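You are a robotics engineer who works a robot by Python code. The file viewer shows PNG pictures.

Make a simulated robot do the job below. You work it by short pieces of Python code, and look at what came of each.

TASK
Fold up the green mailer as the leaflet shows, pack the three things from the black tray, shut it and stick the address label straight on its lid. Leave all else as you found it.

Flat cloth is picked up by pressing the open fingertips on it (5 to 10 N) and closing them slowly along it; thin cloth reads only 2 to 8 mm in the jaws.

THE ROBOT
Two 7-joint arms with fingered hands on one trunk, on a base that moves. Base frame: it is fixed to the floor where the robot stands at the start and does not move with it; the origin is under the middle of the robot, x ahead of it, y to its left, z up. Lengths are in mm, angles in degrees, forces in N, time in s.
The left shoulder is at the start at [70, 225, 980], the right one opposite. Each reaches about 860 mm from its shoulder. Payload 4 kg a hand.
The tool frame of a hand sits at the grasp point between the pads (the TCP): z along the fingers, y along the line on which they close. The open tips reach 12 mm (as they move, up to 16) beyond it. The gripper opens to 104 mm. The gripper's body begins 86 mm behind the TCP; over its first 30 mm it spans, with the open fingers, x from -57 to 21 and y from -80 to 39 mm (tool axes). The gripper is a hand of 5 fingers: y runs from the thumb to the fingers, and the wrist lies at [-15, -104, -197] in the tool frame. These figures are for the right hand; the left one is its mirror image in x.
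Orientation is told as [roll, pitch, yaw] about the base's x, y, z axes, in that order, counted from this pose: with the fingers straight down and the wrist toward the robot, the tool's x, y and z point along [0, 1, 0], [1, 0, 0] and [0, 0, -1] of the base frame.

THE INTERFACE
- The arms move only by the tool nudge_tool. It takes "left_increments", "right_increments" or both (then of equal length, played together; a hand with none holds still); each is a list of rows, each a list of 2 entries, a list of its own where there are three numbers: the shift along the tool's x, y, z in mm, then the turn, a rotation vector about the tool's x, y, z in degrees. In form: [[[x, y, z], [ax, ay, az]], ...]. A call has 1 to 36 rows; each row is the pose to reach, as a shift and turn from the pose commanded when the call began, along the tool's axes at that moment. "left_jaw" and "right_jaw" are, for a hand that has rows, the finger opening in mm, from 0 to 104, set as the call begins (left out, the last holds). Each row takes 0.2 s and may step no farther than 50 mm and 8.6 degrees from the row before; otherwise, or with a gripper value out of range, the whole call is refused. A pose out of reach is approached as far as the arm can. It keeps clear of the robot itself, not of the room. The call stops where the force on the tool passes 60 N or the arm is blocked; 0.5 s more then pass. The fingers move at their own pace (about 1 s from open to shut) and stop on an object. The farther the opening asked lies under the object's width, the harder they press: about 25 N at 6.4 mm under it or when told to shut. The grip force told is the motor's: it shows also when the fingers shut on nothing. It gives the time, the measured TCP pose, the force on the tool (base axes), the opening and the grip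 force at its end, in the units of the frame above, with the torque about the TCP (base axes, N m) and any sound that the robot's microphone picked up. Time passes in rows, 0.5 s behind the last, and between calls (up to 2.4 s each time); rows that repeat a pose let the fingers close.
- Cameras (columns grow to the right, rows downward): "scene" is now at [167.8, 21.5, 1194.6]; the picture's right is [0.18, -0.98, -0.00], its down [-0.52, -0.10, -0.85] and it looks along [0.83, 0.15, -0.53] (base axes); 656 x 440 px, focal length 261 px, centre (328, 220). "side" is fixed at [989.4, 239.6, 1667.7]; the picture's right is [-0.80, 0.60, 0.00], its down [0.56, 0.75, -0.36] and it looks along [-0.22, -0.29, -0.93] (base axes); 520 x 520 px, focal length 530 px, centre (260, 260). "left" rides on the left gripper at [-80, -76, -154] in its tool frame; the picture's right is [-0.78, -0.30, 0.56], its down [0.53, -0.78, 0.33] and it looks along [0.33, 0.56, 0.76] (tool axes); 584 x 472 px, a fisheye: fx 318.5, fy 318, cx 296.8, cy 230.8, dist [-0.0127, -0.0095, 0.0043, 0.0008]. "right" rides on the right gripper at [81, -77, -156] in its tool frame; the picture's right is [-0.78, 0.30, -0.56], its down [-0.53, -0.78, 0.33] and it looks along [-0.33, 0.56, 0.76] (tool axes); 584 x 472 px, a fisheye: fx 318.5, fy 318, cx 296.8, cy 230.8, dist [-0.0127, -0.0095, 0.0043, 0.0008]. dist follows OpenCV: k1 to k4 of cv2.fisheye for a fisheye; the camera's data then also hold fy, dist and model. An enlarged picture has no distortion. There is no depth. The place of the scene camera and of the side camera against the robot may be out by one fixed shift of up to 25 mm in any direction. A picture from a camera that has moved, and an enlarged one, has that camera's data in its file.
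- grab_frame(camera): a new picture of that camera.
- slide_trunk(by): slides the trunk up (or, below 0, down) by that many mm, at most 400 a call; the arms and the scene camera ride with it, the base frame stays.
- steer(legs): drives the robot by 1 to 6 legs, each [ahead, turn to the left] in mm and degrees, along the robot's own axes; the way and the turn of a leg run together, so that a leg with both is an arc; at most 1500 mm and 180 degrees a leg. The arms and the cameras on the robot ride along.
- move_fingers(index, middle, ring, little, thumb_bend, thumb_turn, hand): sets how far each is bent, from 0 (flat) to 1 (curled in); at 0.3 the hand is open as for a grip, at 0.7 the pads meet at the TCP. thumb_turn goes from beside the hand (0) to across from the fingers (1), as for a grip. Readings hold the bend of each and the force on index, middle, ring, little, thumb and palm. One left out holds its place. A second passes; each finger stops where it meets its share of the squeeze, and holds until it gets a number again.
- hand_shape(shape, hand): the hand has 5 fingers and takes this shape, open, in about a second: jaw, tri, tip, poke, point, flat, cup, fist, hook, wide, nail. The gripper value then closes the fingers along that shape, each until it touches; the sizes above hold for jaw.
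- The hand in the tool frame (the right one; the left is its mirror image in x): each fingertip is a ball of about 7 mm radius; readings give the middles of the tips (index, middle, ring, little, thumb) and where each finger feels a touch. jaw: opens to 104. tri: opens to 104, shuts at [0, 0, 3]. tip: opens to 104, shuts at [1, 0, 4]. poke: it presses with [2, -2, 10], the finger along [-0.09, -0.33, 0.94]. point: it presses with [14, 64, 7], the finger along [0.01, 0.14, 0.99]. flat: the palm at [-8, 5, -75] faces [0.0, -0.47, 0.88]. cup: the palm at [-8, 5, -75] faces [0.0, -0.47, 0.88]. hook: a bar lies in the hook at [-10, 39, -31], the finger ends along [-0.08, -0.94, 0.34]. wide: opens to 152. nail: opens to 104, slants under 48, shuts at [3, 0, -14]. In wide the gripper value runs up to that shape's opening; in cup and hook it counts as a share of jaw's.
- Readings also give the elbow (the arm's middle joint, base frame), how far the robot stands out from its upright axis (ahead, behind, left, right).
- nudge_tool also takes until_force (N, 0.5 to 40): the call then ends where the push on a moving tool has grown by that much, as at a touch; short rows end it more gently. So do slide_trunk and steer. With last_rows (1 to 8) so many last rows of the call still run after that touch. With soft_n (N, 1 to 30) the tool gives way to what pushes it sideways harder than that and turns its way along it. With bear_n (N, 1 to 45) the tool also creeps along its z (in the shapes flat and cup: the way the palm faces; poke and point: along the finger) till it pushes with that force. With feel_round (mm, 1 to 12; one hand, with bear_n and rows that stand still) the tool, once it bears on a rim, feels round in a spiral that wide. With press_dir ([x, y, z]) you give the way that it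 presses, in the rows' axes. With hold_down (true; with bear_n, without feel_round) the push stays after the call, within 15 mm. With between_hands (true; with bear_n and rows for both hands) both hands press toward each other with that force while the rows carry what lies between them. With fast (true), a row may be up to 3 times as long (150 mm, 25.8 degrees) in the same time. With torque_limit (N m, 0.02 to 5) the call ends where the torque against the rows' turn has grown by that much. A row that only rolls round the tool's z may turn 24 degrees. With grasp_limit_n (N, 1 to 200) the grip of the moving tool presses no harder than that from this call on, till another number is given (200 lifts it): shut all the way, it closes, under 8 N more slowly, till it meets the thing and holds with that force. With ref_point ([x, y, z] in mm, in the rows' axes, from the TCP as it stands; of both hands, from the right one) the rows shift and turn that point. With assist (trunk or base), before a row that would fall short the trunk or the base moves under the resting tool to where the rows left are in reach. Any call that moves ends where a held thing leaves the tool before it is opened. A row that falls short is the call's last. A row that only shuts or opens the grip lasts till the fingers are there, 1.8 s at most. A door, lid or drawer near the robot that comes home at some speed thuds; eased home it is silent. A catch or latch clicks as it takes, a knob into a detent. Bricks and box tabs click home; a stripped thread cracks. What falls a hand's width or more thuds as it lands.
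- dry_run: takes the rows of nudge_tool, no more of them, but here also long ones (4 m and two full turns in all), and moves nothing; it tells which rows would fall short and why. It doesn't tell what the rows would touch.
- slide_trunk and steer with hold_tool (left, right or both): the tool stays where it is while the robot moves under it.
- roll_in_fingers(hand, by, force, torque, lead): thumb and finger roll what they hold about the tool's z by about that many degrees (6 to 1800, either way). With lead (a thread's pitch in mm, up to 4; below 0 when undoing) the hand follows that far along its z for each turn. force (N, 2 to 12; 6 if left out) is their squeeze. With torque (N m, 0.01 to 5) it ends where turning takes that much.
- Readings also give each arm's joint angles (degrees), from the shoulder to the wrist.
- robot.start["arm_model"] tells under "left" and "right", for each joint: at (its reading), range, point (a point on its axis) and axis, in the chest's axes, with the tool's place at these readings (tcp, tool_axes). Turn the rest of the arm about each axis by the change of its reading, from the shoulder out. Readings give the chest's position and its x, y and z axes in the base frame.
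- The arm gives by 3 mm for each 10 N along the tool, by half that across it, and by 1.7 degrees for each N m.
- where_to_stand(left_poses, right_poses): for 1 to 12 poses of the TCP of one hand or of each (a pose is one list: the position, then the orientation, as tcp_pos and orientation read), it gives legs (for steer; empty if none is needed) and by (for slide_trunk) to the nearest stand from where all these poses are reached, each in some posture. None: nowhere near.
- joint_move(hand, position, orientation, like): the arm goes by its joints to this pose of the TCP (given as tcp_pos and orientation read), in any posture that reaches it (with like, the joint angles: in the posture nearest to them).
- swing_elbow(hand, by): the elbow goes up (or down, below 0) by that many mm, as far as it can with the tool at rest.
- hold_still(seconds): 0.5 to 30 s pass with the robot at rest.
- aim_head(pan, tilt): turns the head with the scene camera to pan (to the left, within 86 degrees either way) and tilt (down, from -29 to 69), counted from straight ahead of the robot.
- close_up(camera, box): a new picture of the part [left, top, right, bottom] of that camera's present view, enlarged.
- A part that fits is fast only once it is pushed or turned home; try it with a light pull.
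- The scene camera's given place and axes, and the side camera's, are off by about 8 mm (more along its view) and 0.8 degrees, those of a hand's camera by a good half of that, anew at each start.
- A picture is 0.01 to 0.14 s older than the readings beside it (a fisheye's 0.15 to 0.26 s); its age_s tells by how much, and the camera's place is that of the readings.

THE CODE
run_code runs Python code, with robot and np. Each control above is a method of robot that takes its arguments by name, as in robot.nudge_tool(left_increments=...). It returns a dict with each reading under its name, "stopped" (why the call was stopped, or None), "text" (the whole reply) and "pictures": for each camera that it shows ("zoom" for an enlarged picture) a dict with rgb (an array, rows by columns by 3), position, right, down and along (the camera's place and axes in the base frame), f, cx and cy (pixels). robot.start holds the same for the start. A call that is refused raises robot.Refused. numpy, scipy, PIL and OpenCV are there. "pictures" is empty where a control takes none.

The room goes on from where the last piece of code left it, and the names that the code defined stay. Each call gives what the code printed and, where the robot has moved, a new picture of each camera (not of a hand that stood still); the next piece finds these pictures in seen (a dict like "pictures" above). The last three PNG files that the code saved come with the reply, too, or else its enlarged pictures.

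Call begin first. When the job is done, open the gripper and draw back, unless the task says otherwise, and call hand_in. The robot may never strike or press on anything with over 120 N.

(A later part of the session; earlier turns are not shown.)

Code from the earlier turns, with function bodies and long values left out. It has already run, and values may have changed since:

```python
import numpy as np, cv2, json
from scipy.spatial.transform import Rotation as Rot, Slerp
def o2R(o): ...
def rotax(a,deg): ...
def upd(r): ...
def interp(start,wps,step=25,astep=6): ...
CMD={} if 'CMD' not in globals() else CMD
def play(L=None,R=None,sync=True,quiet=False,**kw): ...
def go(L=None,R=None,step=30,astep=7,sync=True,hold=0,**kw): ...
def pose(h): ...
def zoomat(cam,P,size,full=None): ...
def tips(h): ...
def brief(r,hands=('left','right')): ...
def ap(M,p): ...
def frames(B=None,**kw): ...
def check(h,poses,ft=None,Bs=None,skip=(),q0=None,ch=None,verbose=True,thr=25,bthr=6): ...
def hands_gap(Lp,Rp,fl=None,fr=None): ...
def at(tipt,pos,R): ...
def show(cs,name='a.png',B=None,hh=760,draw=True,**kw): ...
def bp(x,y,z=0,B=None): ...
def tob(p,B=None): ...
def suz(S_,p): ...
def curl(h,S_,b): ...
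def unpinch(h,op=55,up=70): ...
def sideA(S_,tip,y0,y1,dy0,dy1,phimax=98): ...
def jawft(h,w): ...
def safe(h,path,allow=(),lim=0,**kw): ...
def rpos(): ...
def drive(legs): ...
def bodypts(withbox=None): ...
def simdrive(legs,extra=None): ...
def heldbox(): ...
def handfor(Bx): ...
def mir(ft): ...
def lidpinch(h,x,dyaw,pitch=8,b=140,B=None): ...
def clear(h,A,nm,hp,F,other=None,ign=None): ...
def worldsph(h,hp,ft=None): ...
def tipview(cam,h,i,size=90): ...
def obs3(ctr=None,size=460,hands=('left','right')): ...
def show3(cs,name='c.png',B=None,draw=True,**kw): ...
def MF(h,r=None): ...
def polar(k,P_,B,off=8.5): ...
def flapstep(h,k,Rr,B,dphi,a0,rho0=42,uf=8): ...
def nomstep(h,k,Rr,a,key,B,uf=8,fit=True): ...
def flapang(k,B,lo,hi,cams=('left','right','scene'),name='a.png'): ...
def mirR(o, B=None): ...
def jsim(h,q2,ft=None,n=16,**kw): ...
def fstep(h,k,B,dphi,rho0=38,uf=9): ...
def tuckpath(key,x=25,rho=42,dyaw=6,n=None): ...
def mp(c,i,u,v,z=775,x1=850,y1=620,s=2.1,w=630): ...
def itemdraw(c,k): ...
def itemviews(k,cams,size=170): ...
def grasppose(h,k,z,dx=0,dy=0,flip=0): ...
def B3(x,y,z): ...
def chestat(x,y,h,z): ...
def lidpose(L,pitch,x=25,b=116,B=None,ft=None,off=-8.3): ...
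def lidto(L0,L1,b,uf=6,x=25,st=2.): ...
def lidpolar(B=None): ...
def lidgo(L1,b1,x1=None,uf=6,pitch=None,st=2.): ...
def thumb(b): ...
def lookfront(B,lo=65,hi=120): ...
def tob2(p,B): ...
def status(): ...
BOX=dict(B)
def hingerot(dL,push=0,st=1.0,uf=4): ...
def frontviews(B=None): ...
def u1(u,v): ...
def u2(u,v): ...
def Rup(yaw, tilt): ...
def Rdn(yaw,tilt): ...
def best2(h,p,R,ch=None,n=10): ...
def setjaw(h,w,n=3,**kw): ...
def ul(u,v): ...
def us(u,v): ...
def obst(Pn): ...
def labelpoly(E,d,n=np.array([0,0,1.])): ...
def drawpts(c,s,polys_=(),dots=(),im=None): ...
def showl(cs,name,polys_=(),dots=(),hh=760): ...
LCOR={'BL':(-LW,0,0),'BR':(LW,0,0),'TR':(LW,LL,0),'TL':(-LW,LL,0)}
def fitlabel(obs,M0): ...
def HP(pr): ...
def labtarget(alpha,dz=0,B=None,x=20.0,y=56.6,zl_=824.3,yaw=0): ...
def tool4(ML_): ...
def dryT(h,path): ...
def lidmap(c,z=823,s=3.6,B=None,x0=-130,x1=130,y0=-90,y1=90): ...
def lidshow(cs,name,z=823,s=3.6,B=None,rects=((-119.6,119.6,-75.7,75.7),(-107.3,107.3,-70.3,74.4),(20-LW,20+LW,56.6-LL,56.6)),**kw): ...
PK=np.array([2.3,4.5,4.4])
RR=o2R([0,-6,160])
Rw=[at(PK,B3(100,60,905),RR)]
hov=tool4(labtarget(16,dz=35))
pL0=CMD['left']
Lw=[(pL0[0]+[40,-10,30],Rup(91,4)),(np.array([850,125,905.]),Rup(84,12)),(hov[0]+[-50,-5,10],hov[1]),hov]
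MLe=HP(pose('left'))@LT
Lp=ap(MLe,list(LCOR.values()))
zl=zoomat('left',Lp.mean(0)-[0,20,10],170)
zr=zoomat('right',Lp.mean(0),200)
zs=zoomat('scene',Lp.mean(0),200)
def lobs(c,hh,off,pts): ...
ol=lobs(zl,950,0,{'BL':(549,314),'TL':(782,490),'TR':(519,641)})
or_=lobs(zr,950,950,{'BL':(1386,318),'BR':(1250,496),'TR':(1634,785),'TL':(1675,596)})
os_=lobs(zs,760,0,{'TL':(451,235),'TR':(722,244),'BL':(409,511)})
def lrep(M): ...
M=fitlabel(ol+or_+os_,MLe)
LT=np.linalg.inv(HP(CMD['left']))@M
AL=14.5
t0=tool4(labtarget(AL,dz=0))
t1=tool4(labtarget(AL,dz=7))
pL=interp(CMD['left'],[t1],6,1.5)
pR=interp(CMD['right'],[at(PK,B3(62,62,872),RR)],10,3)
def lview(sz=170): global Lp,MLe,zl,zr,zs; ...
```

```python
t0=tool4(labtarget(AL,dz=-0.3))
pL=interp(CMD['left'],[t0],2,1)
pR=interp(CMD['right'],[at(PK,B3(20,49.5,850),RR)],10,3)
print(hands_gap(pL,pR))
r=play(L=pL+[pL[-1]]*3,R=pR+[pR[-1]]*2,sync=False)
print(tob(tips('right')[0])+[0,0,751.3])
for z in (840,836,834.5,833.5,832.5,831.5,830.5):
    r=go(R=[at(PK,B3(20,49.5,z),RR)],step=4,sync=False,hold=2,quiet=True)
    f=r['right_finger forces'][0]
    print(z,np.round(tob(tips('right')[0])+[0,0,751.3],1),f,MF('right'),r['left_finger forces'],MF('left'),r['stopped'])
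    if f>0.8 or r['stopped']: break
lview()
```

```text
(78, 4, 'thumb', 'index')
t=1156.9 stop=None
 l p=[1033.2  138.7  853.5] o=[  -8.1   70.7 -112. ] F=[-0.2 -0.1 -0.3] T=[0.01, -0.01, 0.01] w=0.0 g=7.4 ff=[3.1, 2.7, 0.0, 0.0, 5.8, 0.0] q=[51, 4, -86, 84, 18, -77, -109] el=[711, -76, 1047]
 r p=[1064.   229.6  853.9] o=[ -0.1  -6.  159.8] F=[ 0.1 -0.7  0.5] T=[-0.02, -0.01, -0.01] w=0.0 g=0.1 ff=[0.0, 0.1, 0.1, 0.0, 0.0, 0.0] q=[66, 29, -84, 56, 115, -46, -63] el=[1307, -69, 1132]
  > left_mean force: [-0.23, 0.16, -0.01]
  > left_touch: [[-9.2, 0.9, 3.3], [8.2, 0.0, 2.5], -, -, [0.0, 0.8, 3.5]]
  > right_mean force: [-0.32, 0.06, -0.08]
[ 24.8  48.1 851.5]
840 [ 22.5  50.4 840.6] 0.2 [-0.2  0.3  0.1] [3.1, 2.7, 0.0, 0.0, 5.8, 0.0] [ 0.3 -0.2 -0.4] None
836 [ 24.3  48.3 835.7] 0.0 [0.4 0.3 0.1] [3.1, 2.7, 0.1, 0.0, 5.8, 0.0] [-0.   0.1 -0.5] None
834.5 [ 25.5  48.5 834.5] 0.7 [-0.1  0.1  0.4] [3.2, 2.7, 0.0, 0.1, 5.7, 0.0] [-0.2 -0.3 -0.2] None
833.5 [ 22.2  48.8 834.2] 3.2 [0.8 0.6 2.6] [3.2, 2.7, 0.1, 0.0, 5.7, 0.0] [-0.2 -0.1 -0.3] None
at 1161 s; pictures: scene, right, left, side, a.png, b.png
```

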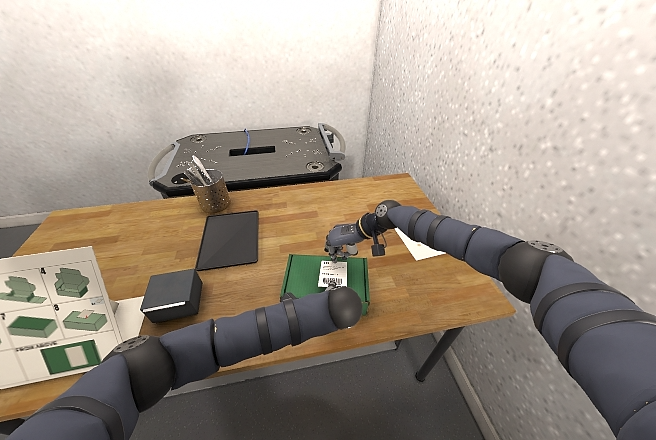

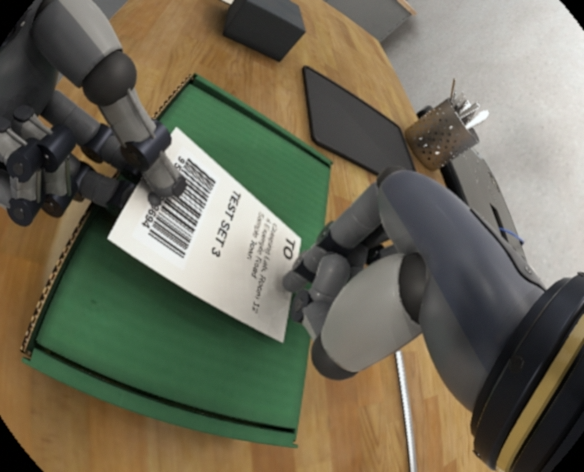

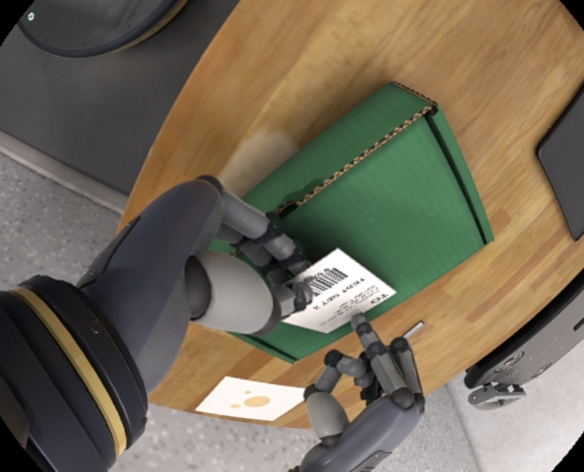

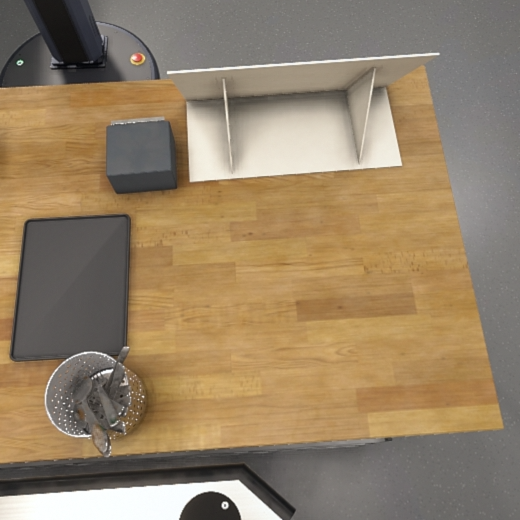

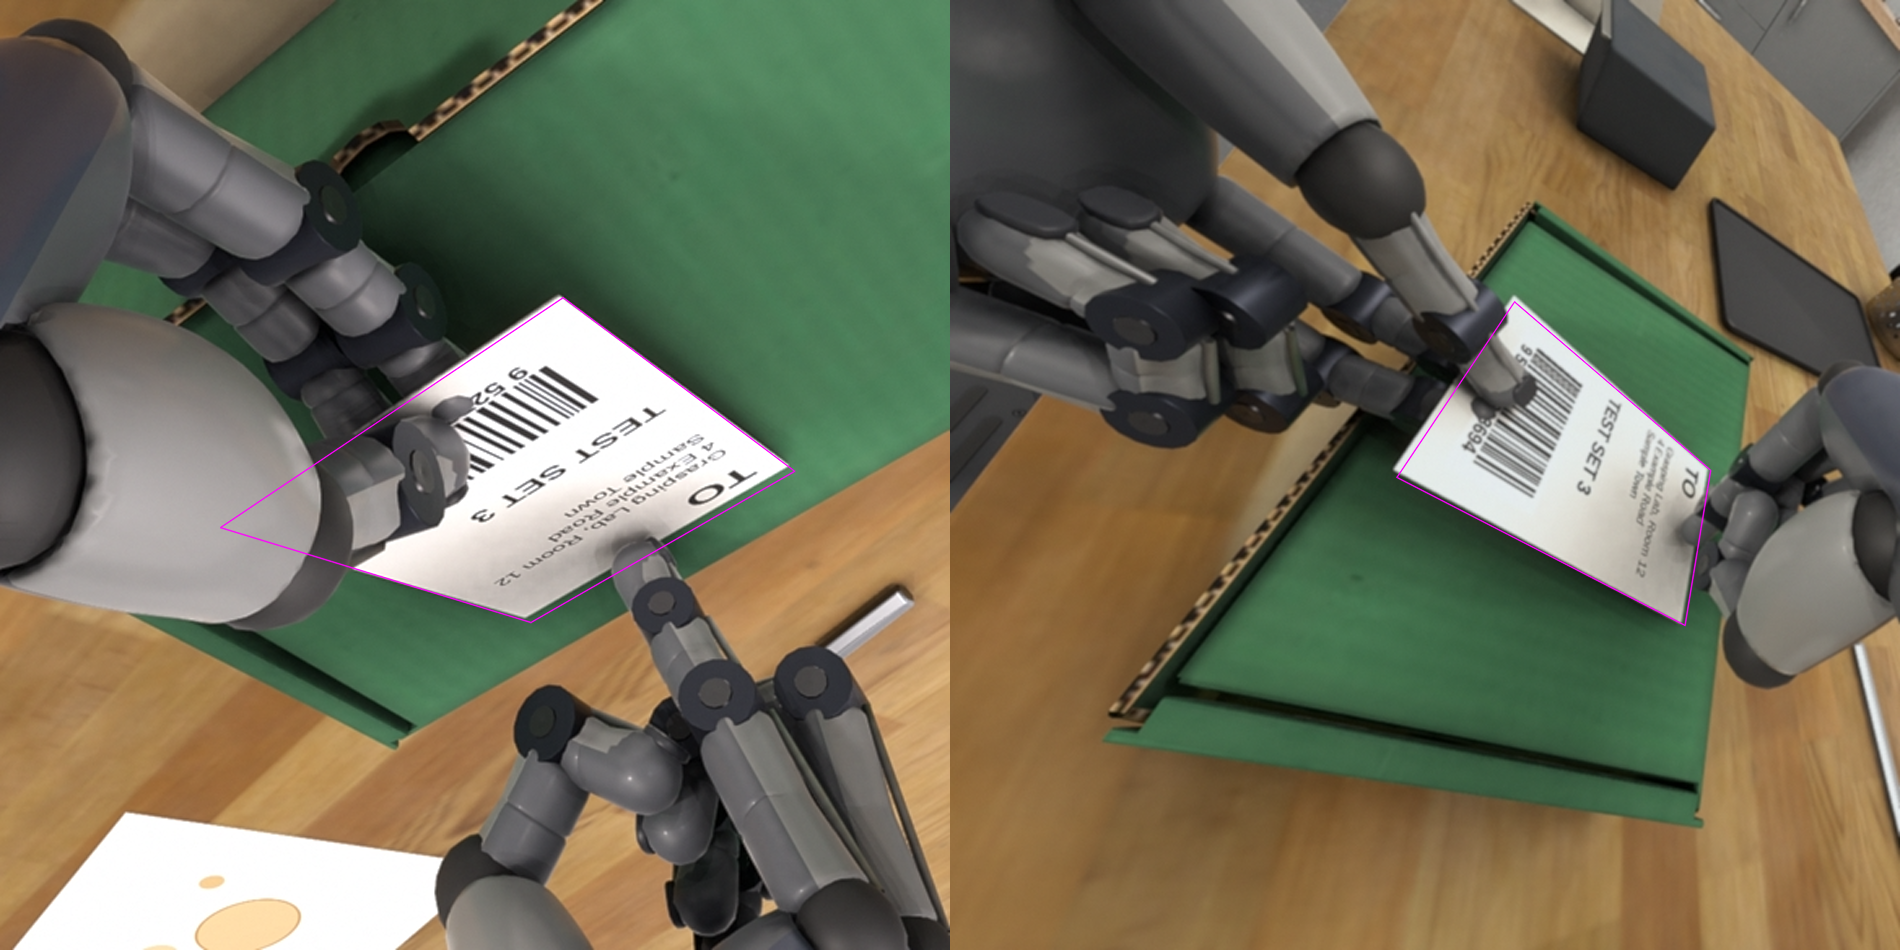

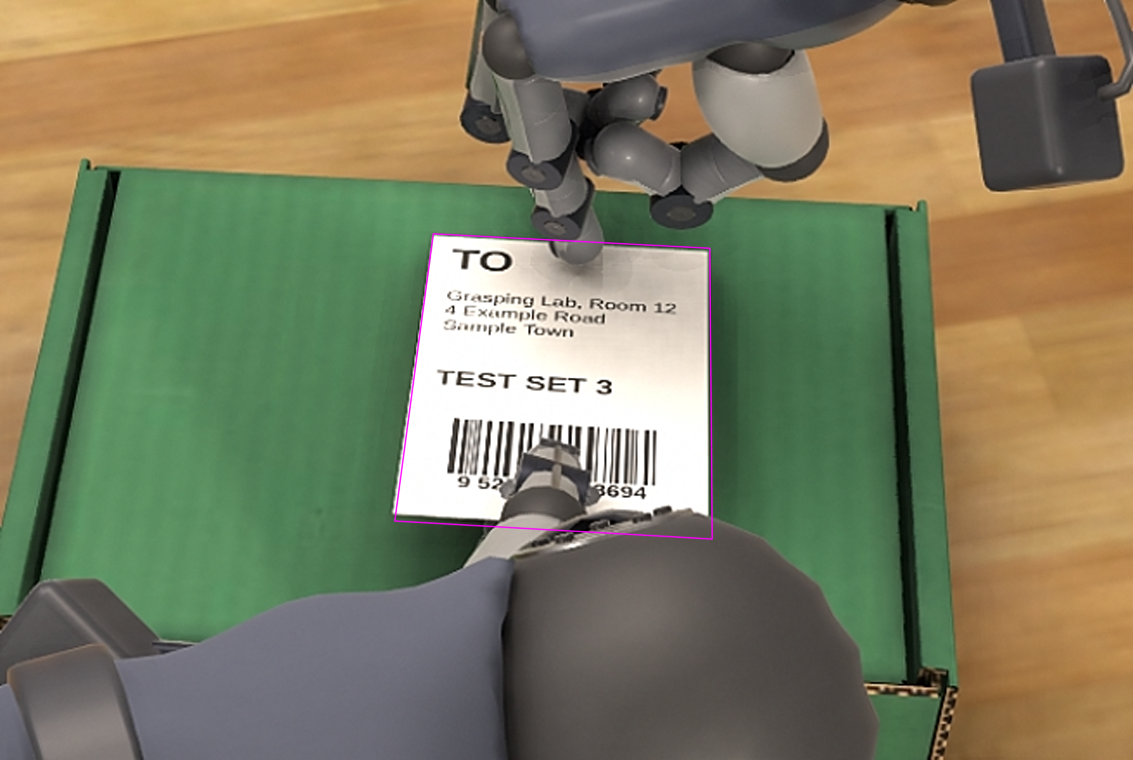

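```python
pd=[float(v) for v in pose('right')[1].T@np.array([0,0,-1.])]
r=upd(robot.nudge_tool(right_increments=[[[0,0,0],[0,0,0]]]*4,bear_n=3,hold_down=True,press_dir=pd));brief(r);CMD.pop('right',None)
print([ (k,r[k]) for k in r if 'bend' in k])
r=upd(robot.move_fingers(thumb_bend=0.52,hand='left'));brief(r);print(r['left_fingertips'])
r=upd(robot.hold_still(seconds=0.6));brief(r);print(r['left_fingertips'])
lview()
```

```text
t=1162.0 stop=None
 l p=[1033.2  138.5  853.6] o=[  -8.    70.8 -112. ] F=[ 0.  -0.9 -0.4] T=[-0.05, 0.02, 0.01] w=0.0 g=6.9 ff=[3.4, 2.9, 0.0, 0.0, 5.8, 0.0] q=[51, 4, -86, 84, 18, -77, -109] el=[714, -77, 1045]
 r p=[1062.5  230.3  834.4] o=[ -0.1  -6.1 159.8] F=[-0.3  1.   2.3] T=[-0.04, 0.01, 0.02] w=0.0 g=0.1 ff=[2.7, 0.0, 0.0, 0.0, 0.0, 0.1] q=[64, 27, -83, 54, 115, -46, -66] el=[1295, -68, 1123]
  > left_mean force: [-0.36, -0.5, -0.26]
  > left_touch: [[-10.2, 1.6, 3.0], [8.1, 0.1, 3.2], -, -, [-0.3, -0.2, 3.1]]
  > right_mean force: [0.23, 1.42, 2.66]
  > right_still pressing with: 3
  > right_touch: [[5.8, -5.6, 7.5], -, -, -, -]
[('left_bend', [0.7, 0.71, 1.0, 1.0, 0.71, 1.0]), ('right_bend', [0.74, 0.93, 0.95, 0.96, 1.0, 1.0])]
t=1163.3 stop=None
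 l p=[1033.3  138.6  853.6] o=[  -8.1   70.8 -112. ] F=[-0.1 -0.4 -0.9] T=[-0.01, 0.01, 0.04] w=18.7 g=0.6 ff=[0.2, 0.2, 0.1, 0.0, 0.0, 0.0] q=[51, 4, -86, 84, 18, -77, -109] el=[714, -77, 1045]
 r p=[1062.8  230.   834.3] o=[ -0.1  -6.  159.8] F=[-0.4  0.8  3. ] T=[-0.01, -0.02, 0.0] w=0.0 g=0.1 ff=[3.1, 0.1, 0.0, 0.1, 0.0, 0.0] q=[64, 27, -83, 54, 115, -46, -66] el=[1295, -68, 1123]
  > left_mean force: [-0.4, -0.44, -0.19]
  > right_mean force: [0.54, 1.1, 2.95]
  > right_still pressing with: 3
  > right_touch: [[7.0, -6.0, 7.6], -, -, -, -]
[[-9.2, 5.9, 4.1], [9.3, 6.6, 4.0], [25.0, -4.0, -66.1], [36.6, -6.0, -70.4], [3.0, -26.0, 4.3]]
t=1163.9 stop=None
 l p=[1033.3  138.6  853.6] o=[  -8.1   70.8 -112. ] F=[-0.1  0.  -0.5] T=[-0.03, -0.02, 0.01] w=24.3 g=0.3 ff=[0.2, 0.2, 0.0, 0.1, 0.1, 0.1] q=[51, 4, -86, 84, 18, -77, -109] el=[714, -77, 1045]
 r p=[1062.7  230.1  834.4] o=[ -0.1  -6.  159.8] F=[0.3 1.2 3.1] T=[-0.03, -0.03, 0.01] w=0.0 g=0.0 ff=[3.0, 0.1, 0.1, 0.0, 0.0, 0.1] q=[64, 27, -83, 54, 115, -46, -66] el=[1295, -68, 1123]
  > left_mean force: [0.21, 0.08, -0.36]
  > right_mean force: [0.12, 1.13, 2.86]
  > right_still pressing with: 3
  > right_touch: [[6.7, -5.6, 6.8], -, -, -, -]
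[[-9.2, 5.9, 4.1], [9.3, 6.6, 4.0], [25.0, -4.0, -66.1], [36.6, -6.0, -70.4], [2.8, -32.5, 4.3]]
at 1164 s; pictures: scene, left, side, a.png, b.png
```

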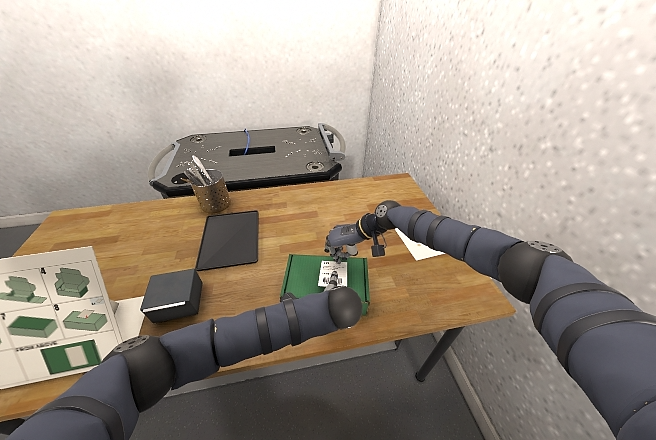

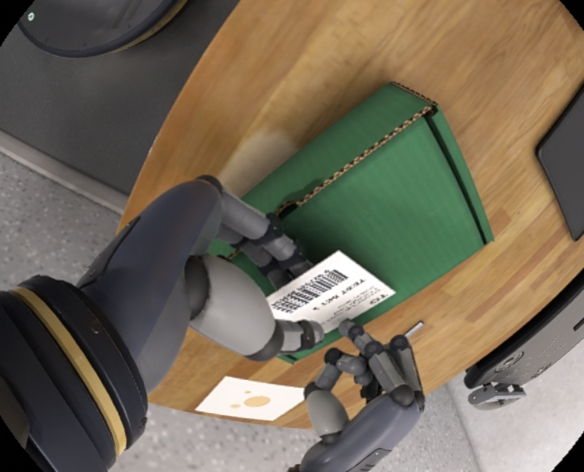

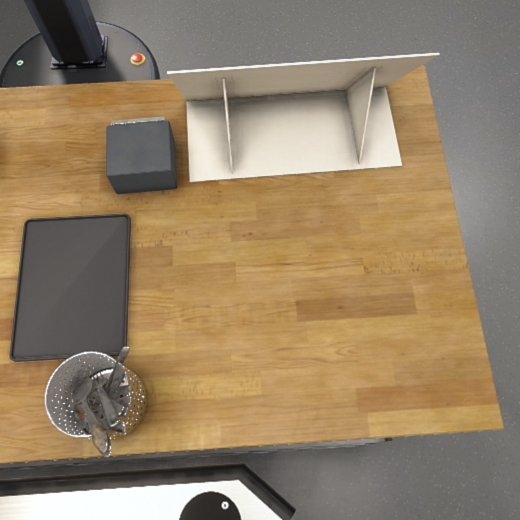

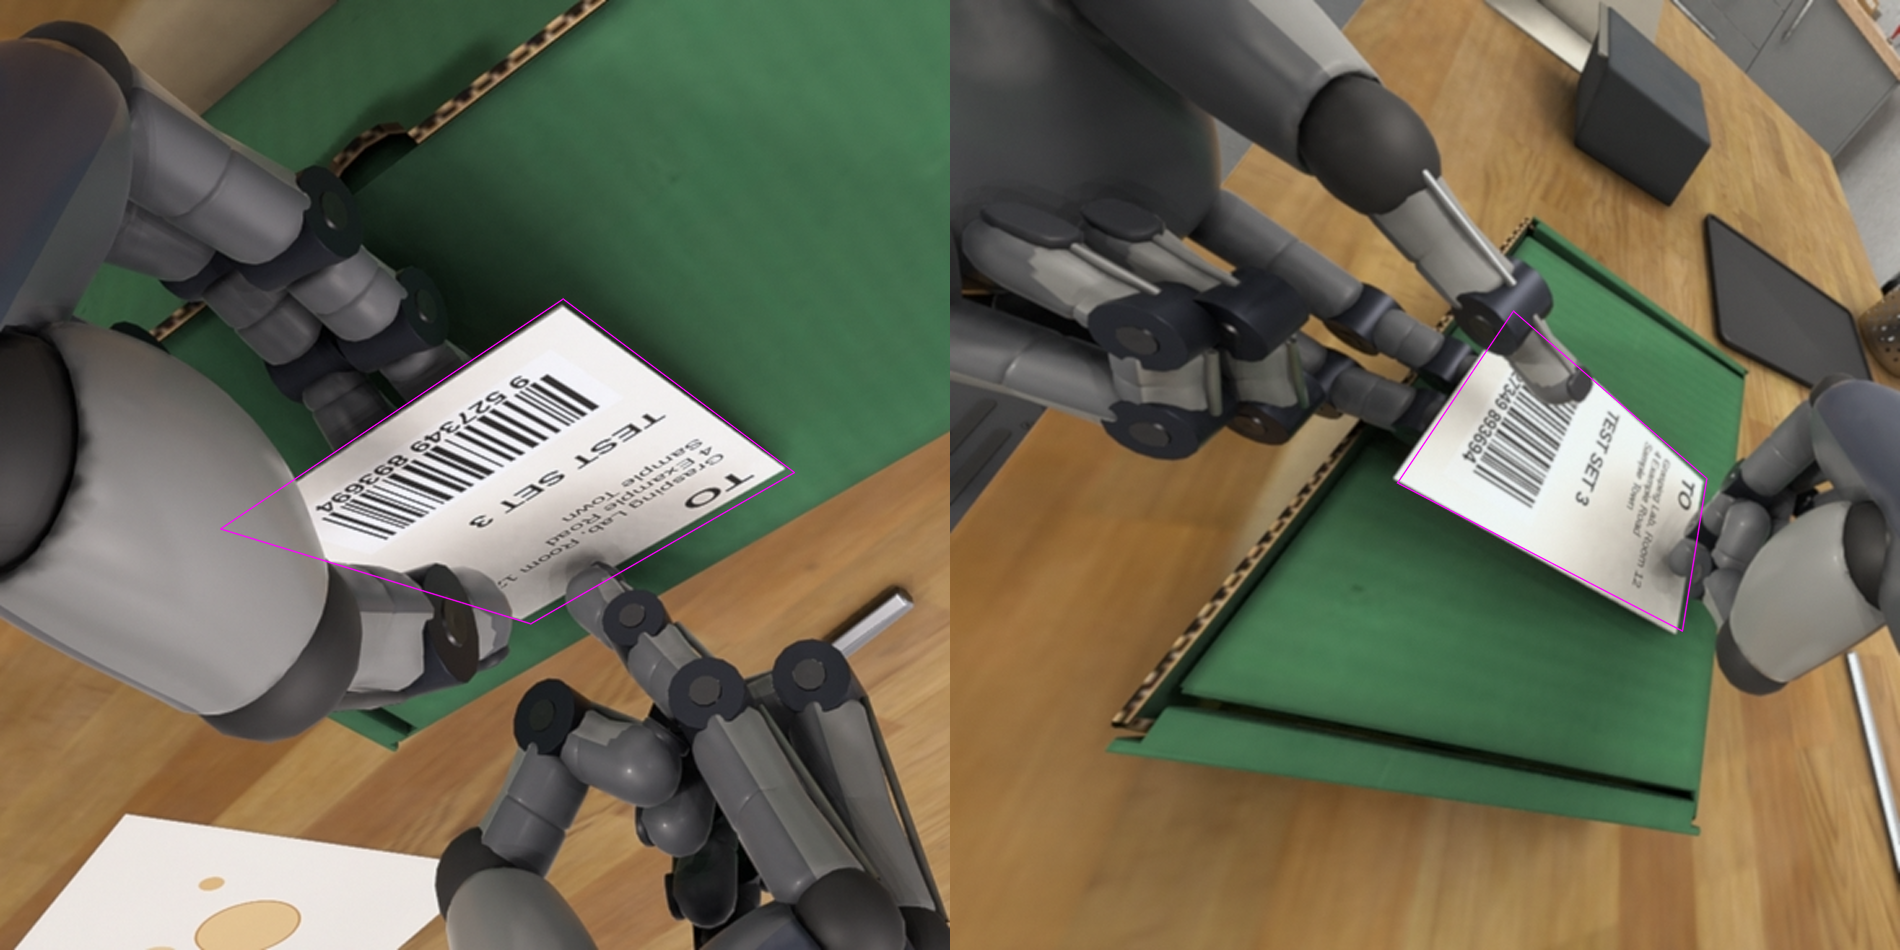

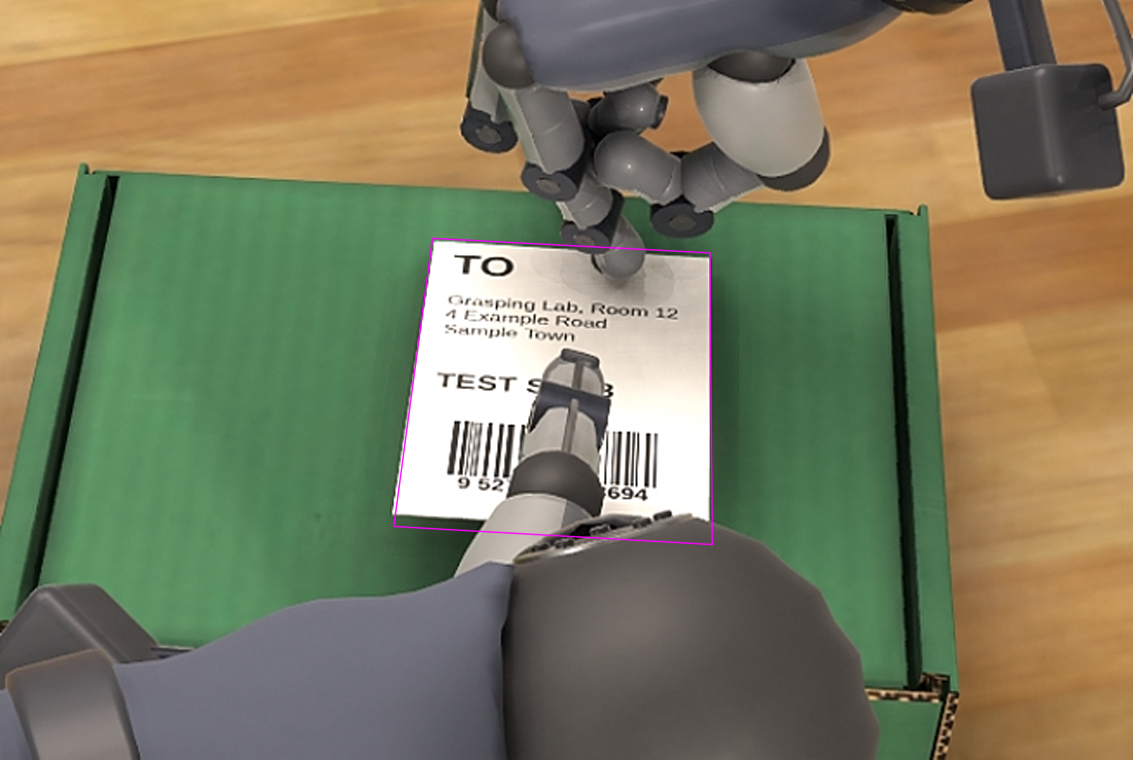

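```python
by=rotax([0,0,1],BOX['yaw'])[:,1];bx=rotax([0,0,1],BOX['yaw'])[:,0]
p0,R0_=CMD['left']
r=go(L=[(p0-by*10+[0,0,-1],R0_)],step=1.5,sync=False,hold=1)
c1=zoomat('scene',bp(20,0,75),200)
r=go(L=[(p0-by*28+[0,0,-3],R0_)],step=1.5,sync=False,hold=2)
zl=zoomat('left',bp(20,-10,72),190);zr=zoomat('right',bp(20,-10,72),210);zs=zoomat('scene',bp(20,0,72),200)
Lf=ap(labtarget(-1.5,dz=0),list(LCOR.values()))
showl([zl,zr],'a.png',[Lf],[],hh=950);showl([c1,zs],'b.png',[Lf])
```

```text
t=1165.9 stop=None
 l p=[1030.8  127.5  850.5] o=[  -8.1   70.8 -112. ] F=[-0.1 -0.6 -0.5] T=[-0.0, -0.01, -0.02] w=24.3 g=0.3 ff=[0.2, 0.2, 0.0, 0.0, 0.0, 0.1] q=[50, 4, -87, 86, 17, -78, -108] el=[711, -79, 1041]
  > right_still pressing with: 3
  > right_touch: [[6.1, -4.2, 8.7], -, -, -, -]
t=1169.0 stop=None
 l p=[1025.6  110.6  849.1] o=[  -8.1   70.8 -112. ] F=[0.4 0.8 0.1] T=[-0.01, 0.03, 0.01] w=25.0 g=0.1 ff=[0.1, 0.1, 0.0, 0.0, 0.0, 0.0] q=[49, 5, -88, 90, 16, -80, -106] el=[703, -81, 1035]
  > left_mean force: [0.13, -0.15, 0.04]
  > right_mean force: [0.56, -0.57, 3.01]
  > right_still pressing with: 3
  > right_touch: [[4.8, 3.1, 10.8], -, -, -, -]
at 1169 s; pictures: scene, left, side, a.png, b.png
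```

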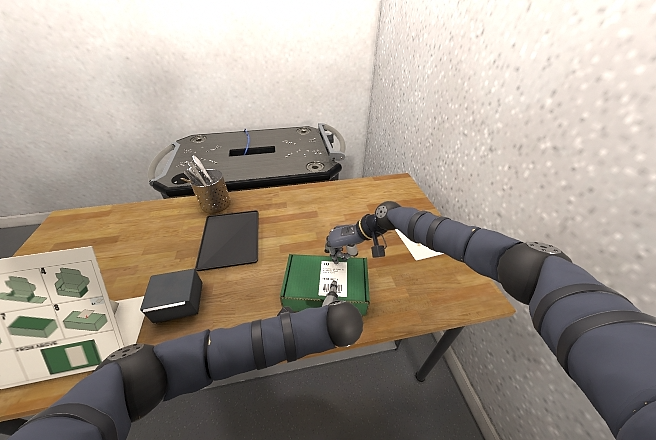

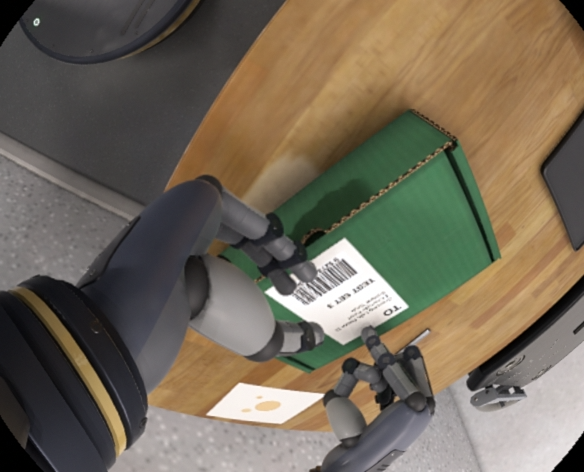

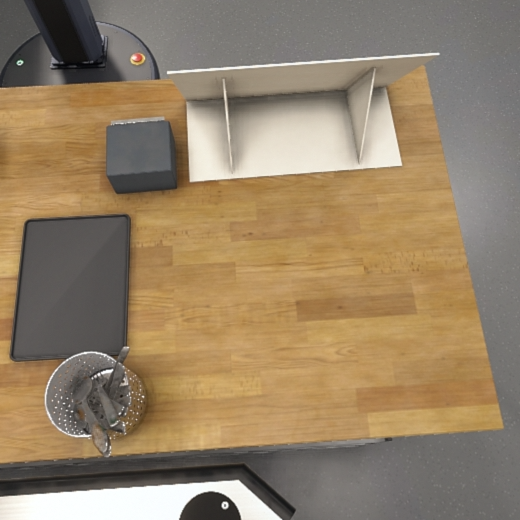

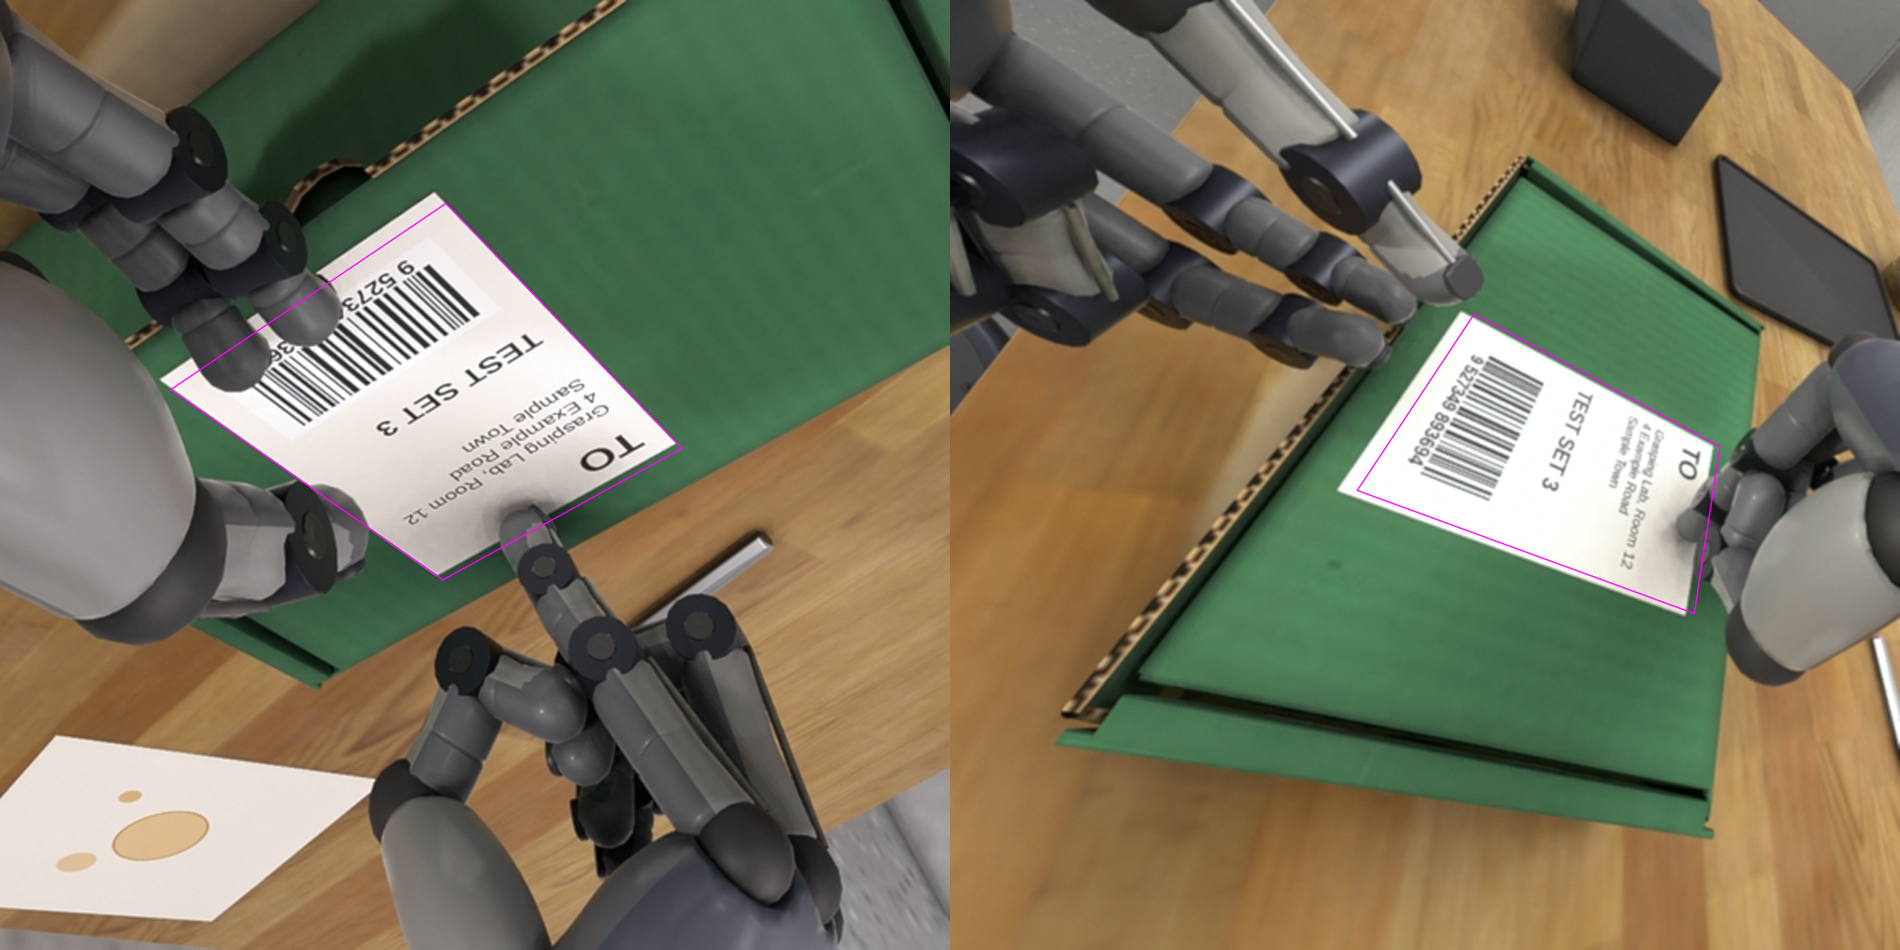

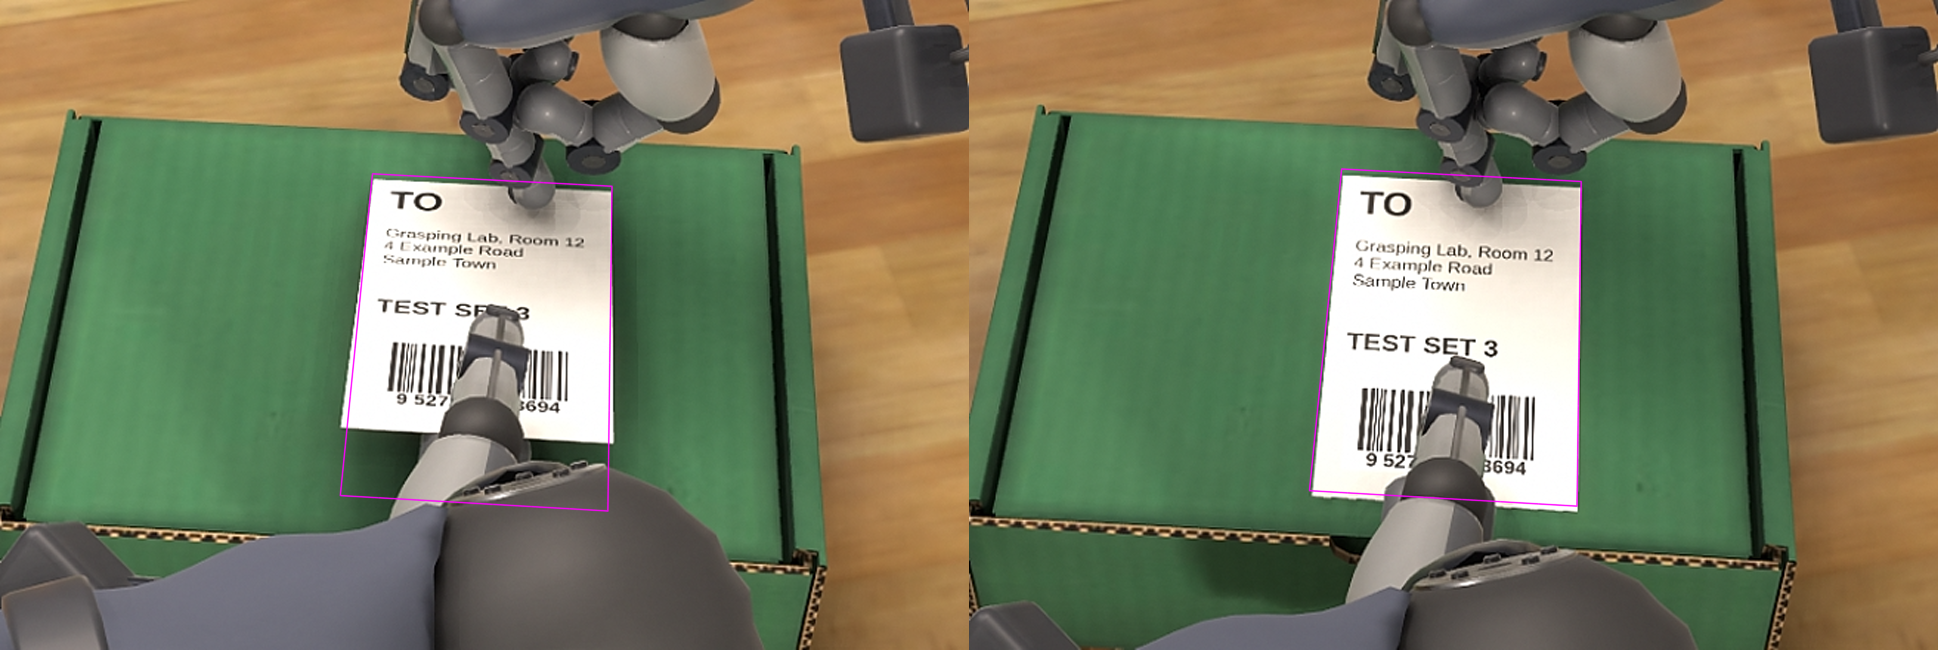

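```python
p0,R0_=CMD['left']
Lw=[(p0-by*40+[0,0,10],R0_),(p0-by*45+[-120,0,45],R0_)]
pL=interp(CMD['left'],Lw,12,3);safe('left',pL)
r=play(L=pL,sync=False)
def heard(r): return [l for l in r['text'].split('\n') if 'heard' in l or 'sound' in l]
def pressnow(F,n=8):
    pd=[float(v) for v in pose('right')[1].T@np.array([0,0,-1.])]
    r=upd(robot.nudge_tool(right_increments=[[[0,0,0],[0,0,0]]]*n,bear_n=F,press_dir=pd));CMD.pop('right',None)
    print('  tip',np.round(tob(tips('right')[0])+[0,0,751.3],1),'F',MF('right'),r['right_finger forces'],r['stopped'],heard(r));return r
def lidz(y): return 824.7-(74.4-y)*np.tan(np.radians(2.0))
r=pressnow(6)
p,R=pose('right')
RP=o2R([0,-14,160])
r=go(R=[(p+[0,0,10],R)],step=4,sync=True,quiet=True)
PK=np.array(r['right_fingertips'][0]);print(PK)
r=go(R=[at(PK,B3(20,0,lidz(0)+7+10),RP),at(PK,B3(20,0,lidz(0)+7+2),RP)],step=10,astep=3,sync=False,hold=1,quiet=True)
r=pressnow(7,10)
p,R=pose('right')
r=go(R=[(p+[0,0,10],R)],step=4,sync=True,quiet=True)
zs=zoomat('scene',bp(10,0,72),250);zl=zoomat('left',bp(10,0,72),280)
lidshow([zl,zs],'a.png',z=822)
```

```text
left rows 15 min joint margin 24 at 14 [57, 29, -95, 120, 21, -83, -98] ik err 0.0 at 13
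  
t=1172.4 stop=None
 l p=[894.2  65.8 893.8] o=[  -7.8   70.8 -111.8] F=[-0.2 -0.   0.3] T=[-0.01, -0.01, -0.05] w=25.0 g=0.1 ff=[0.0, 0.0, 0.0, 0.0, 0.0, 0.0] q=[49, 30, -87, 120, 17, -86, -105] el=[568, -105, 1056]
  > right_still pressing with: 3
  > right_touch: [[5.3, 3.9, 11.2], -, -, -, -]
  tip [ 25.3  47.9 830.3] F [ 0.7 -1.1  6. ] [5.7, 0.0, 0.0, 0.0, 0.1, 0.1] None []
[ 2.6 -0.6  3.3]
  tip [ 18.5   1.  829.1] F [ 0.2 -0.9  6.1] [6.6, 0.0, 0.1, 0.1, 0.0, 0.0] None []
at 1180 s; pictures: scene, right, left, side, a.png
```

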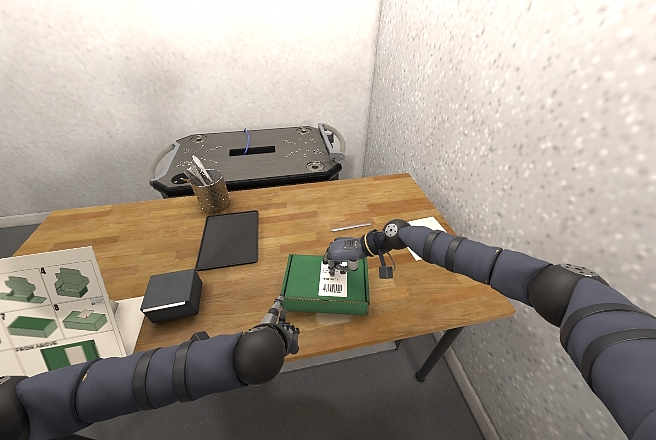

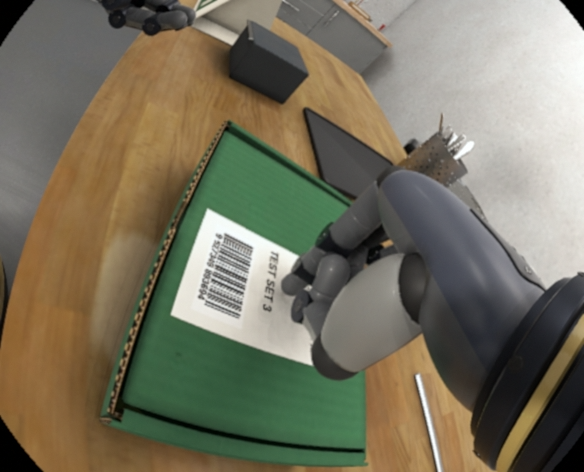

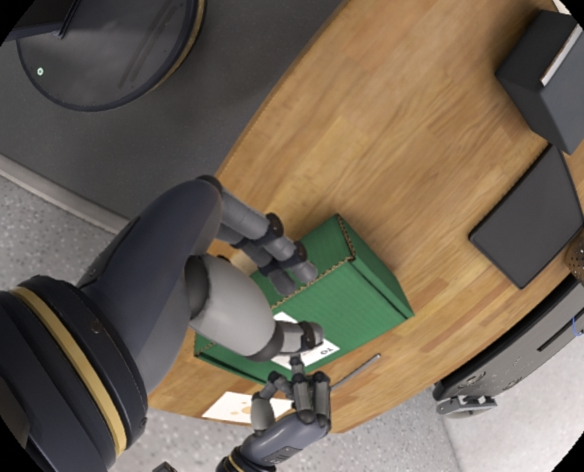

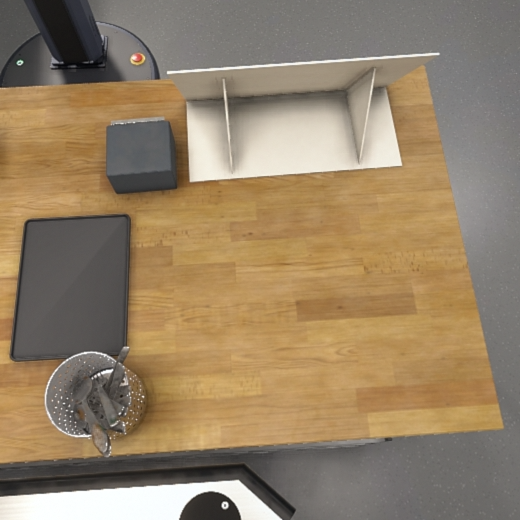

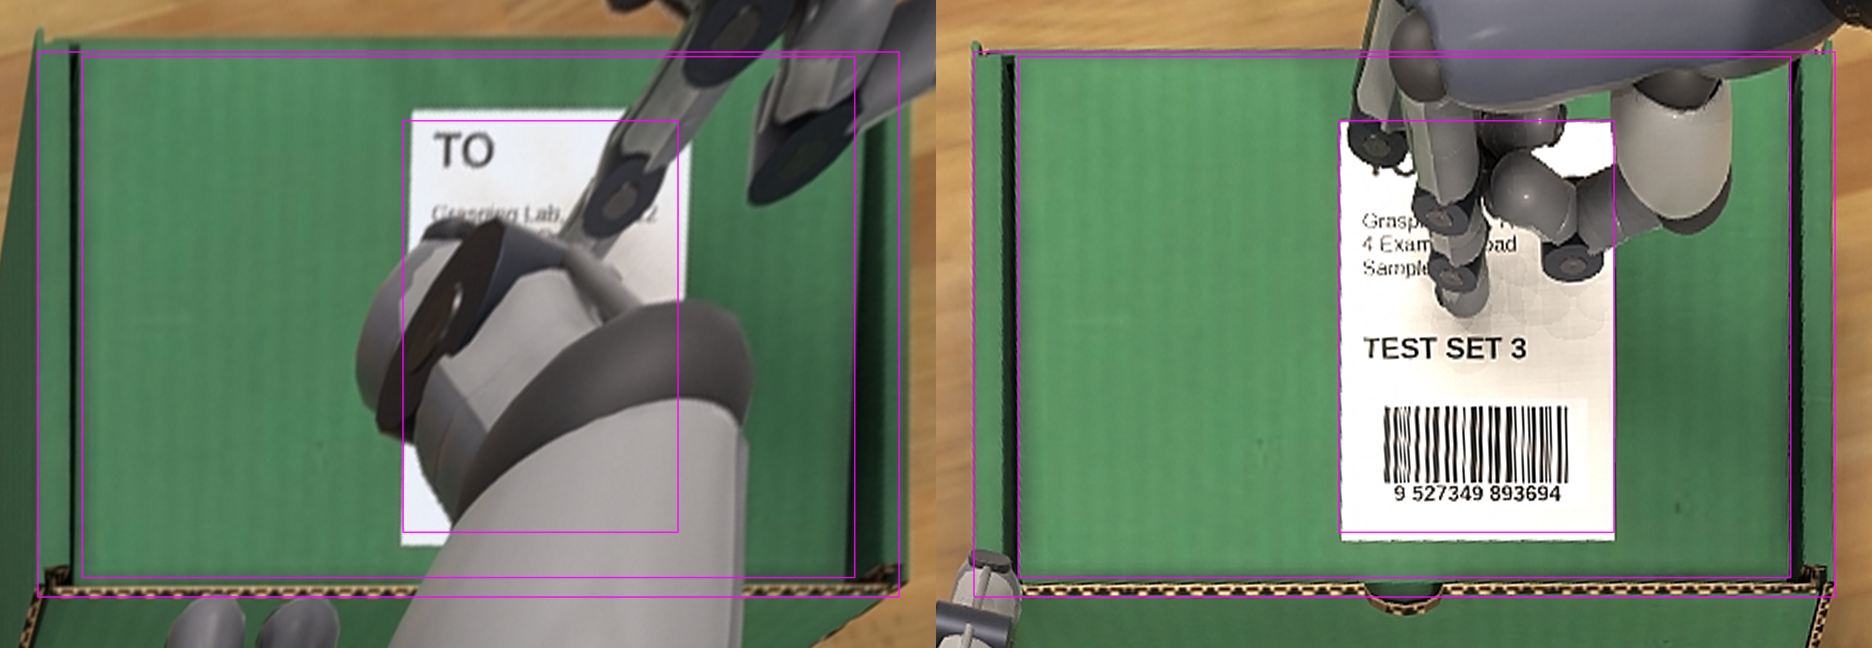

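```python
pts_=[(20,-23),(20,-48),(-8,-48),(-8,-23),(-8,0),(-8,23),(-8,46),(20,23),(48,46),(48,23),(48,0),(48,-23),(48,-48),(20,-1)]
for (x,y) in pts_:
    w=[at(PK,B3(x,y,lidz(y)+7+9),RP),at(PK,B3(x,y,lidz(y)+7+1),RP)]
    safe('right',[w[0]],verbose=False)
    r=go(R=w,step=12,astep=3,sync=True,hold=1,quiet=True)
    if r['stopped']: break
    print((x,y),end='');r=pressnow(7 if (x,y)!=(20,-1) else 11,9)
    if r['stopped']: break
    p,R=pose('right')
    r=go(R=[(p+[0,0,10],R)],step=5,sync=True,quiet=True)
r=go(R=[at(PK,B3(85,70,895),RR)],step=15,astep=3,sync=True,hold=2)
zs=zoomat('scene',bp(10,0,72),250);zr=zoomat('right',bp(10,0,72),290)
lidshow([zr,zs],'a.png',z=822);show([zr,zs],'b.png',hh=760,draw=False)
```

```text
(20, -23)  tip [ 20.1 -21.2 828.3] F [ 1.2 -0.8  6.2] [7.9, 0.0, 0.1, 0.1, 0.1, 0.0] None []
(20, -48)  tip [ 20.8 -48.9 826.7] F [ 1.1 -1.3  6.2] [8.3, 0.0, 0.0, 0.0, 0.0, 0.0] None []
(-8, -48)  tip [ -8.4 -45.6 826.7] F [0.3 0.1 5.9] [7.2, 0.0, 0.0, 0.0, 0.1, 0.1] None []
(-8, -23)  tip [ -8.9 -21.  827.2] F [ 0.1 -1.2  5.9] [9.2, 0.0, 0.0, 0.0, 0.0, 0.0] None []
(-8, 0)  tip [ -9.2  -0.6 829.2] F [-0.3 -1.5  5.9] [7.7, 0.1, 0.0, 0.0, 0.0, 0.1] None []
(-8, 23)  tip [ -9.1  23.8 828.1] F [ 0.1 -1.4  6.2] [7.9, 0.1, 0.1, 0.2, 0.0, 0.0] None []
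(-8, 46)  tip [ -7.4  49.3 830.3] F [1.5 0.  6.2] [7.6, 0.1, 0.1, 0.1, 0.0, 0.0] None []
(20, 23)  tip [ 18.6  23.4 828.8] F [-0.1 -0.4  5.4] [8.8, 0.0, 0.0, 0.0, 0.0, 0.1] None []
(48, 46)  tip [ 47.4  48.8 830.1] F [-0.4 -0.6  5.5] [8.1, 0.0, 0.1, 0.0, 0.0, 0.0] None []
(48, 23)  tip [ 45.2  23.7 828.2] F [-0.1 -1.   5.6] [8.1, 0.1, 0.0, 0.0, 0.0, 0.0] None []
(48, 0)  tip [ 47.5   1.3 828. ] F [-0.1 -1.   5.6] [7.7, 0.1, 0.1, 0.0, 0.1, 0.0] None []
(48, -23)  tip [ 46.8 -21.9 825.8] F [0.4 0.3 5.8] [5.7, 0.0, 0.0, 0.0, 0.0, 0.0] None []
(48, -48)  tip [ 47.9 -47.6 826.2] F [ 0.6 -1.2  6.3] [7.4, 0.0, 0.0, 0.0, 0.1, 0.0] None []
(20, -1)  tip [ 18.3  -2.1 827.7] F [ 0.1 -2.   9.6] [11.5, 0.0, 0.0, 0.0, 0.0, 0.0] None []
t=1241.3 stop=None
 r p=[1124.8  238.1  897.3] o=[  0.   -6.  160.1] F=[-0.4  0.9  1.1] T=[-0.02, 0.01, -0.01] w=0.0 g=0.0 ff=[0.0, 0.0, 0.0, 0.0, 0.0, 0.0] q=[61, 32, -63, 56, 102, -61, -63] el=[1326, -88, 1117]
  > left_mean force: [-0.1, -0.27, 0.27]
  > right_mean force: [0.49, 0.23, -0.32]
at 1241 s; pictures: scene, right, side, a.png, b.png
```

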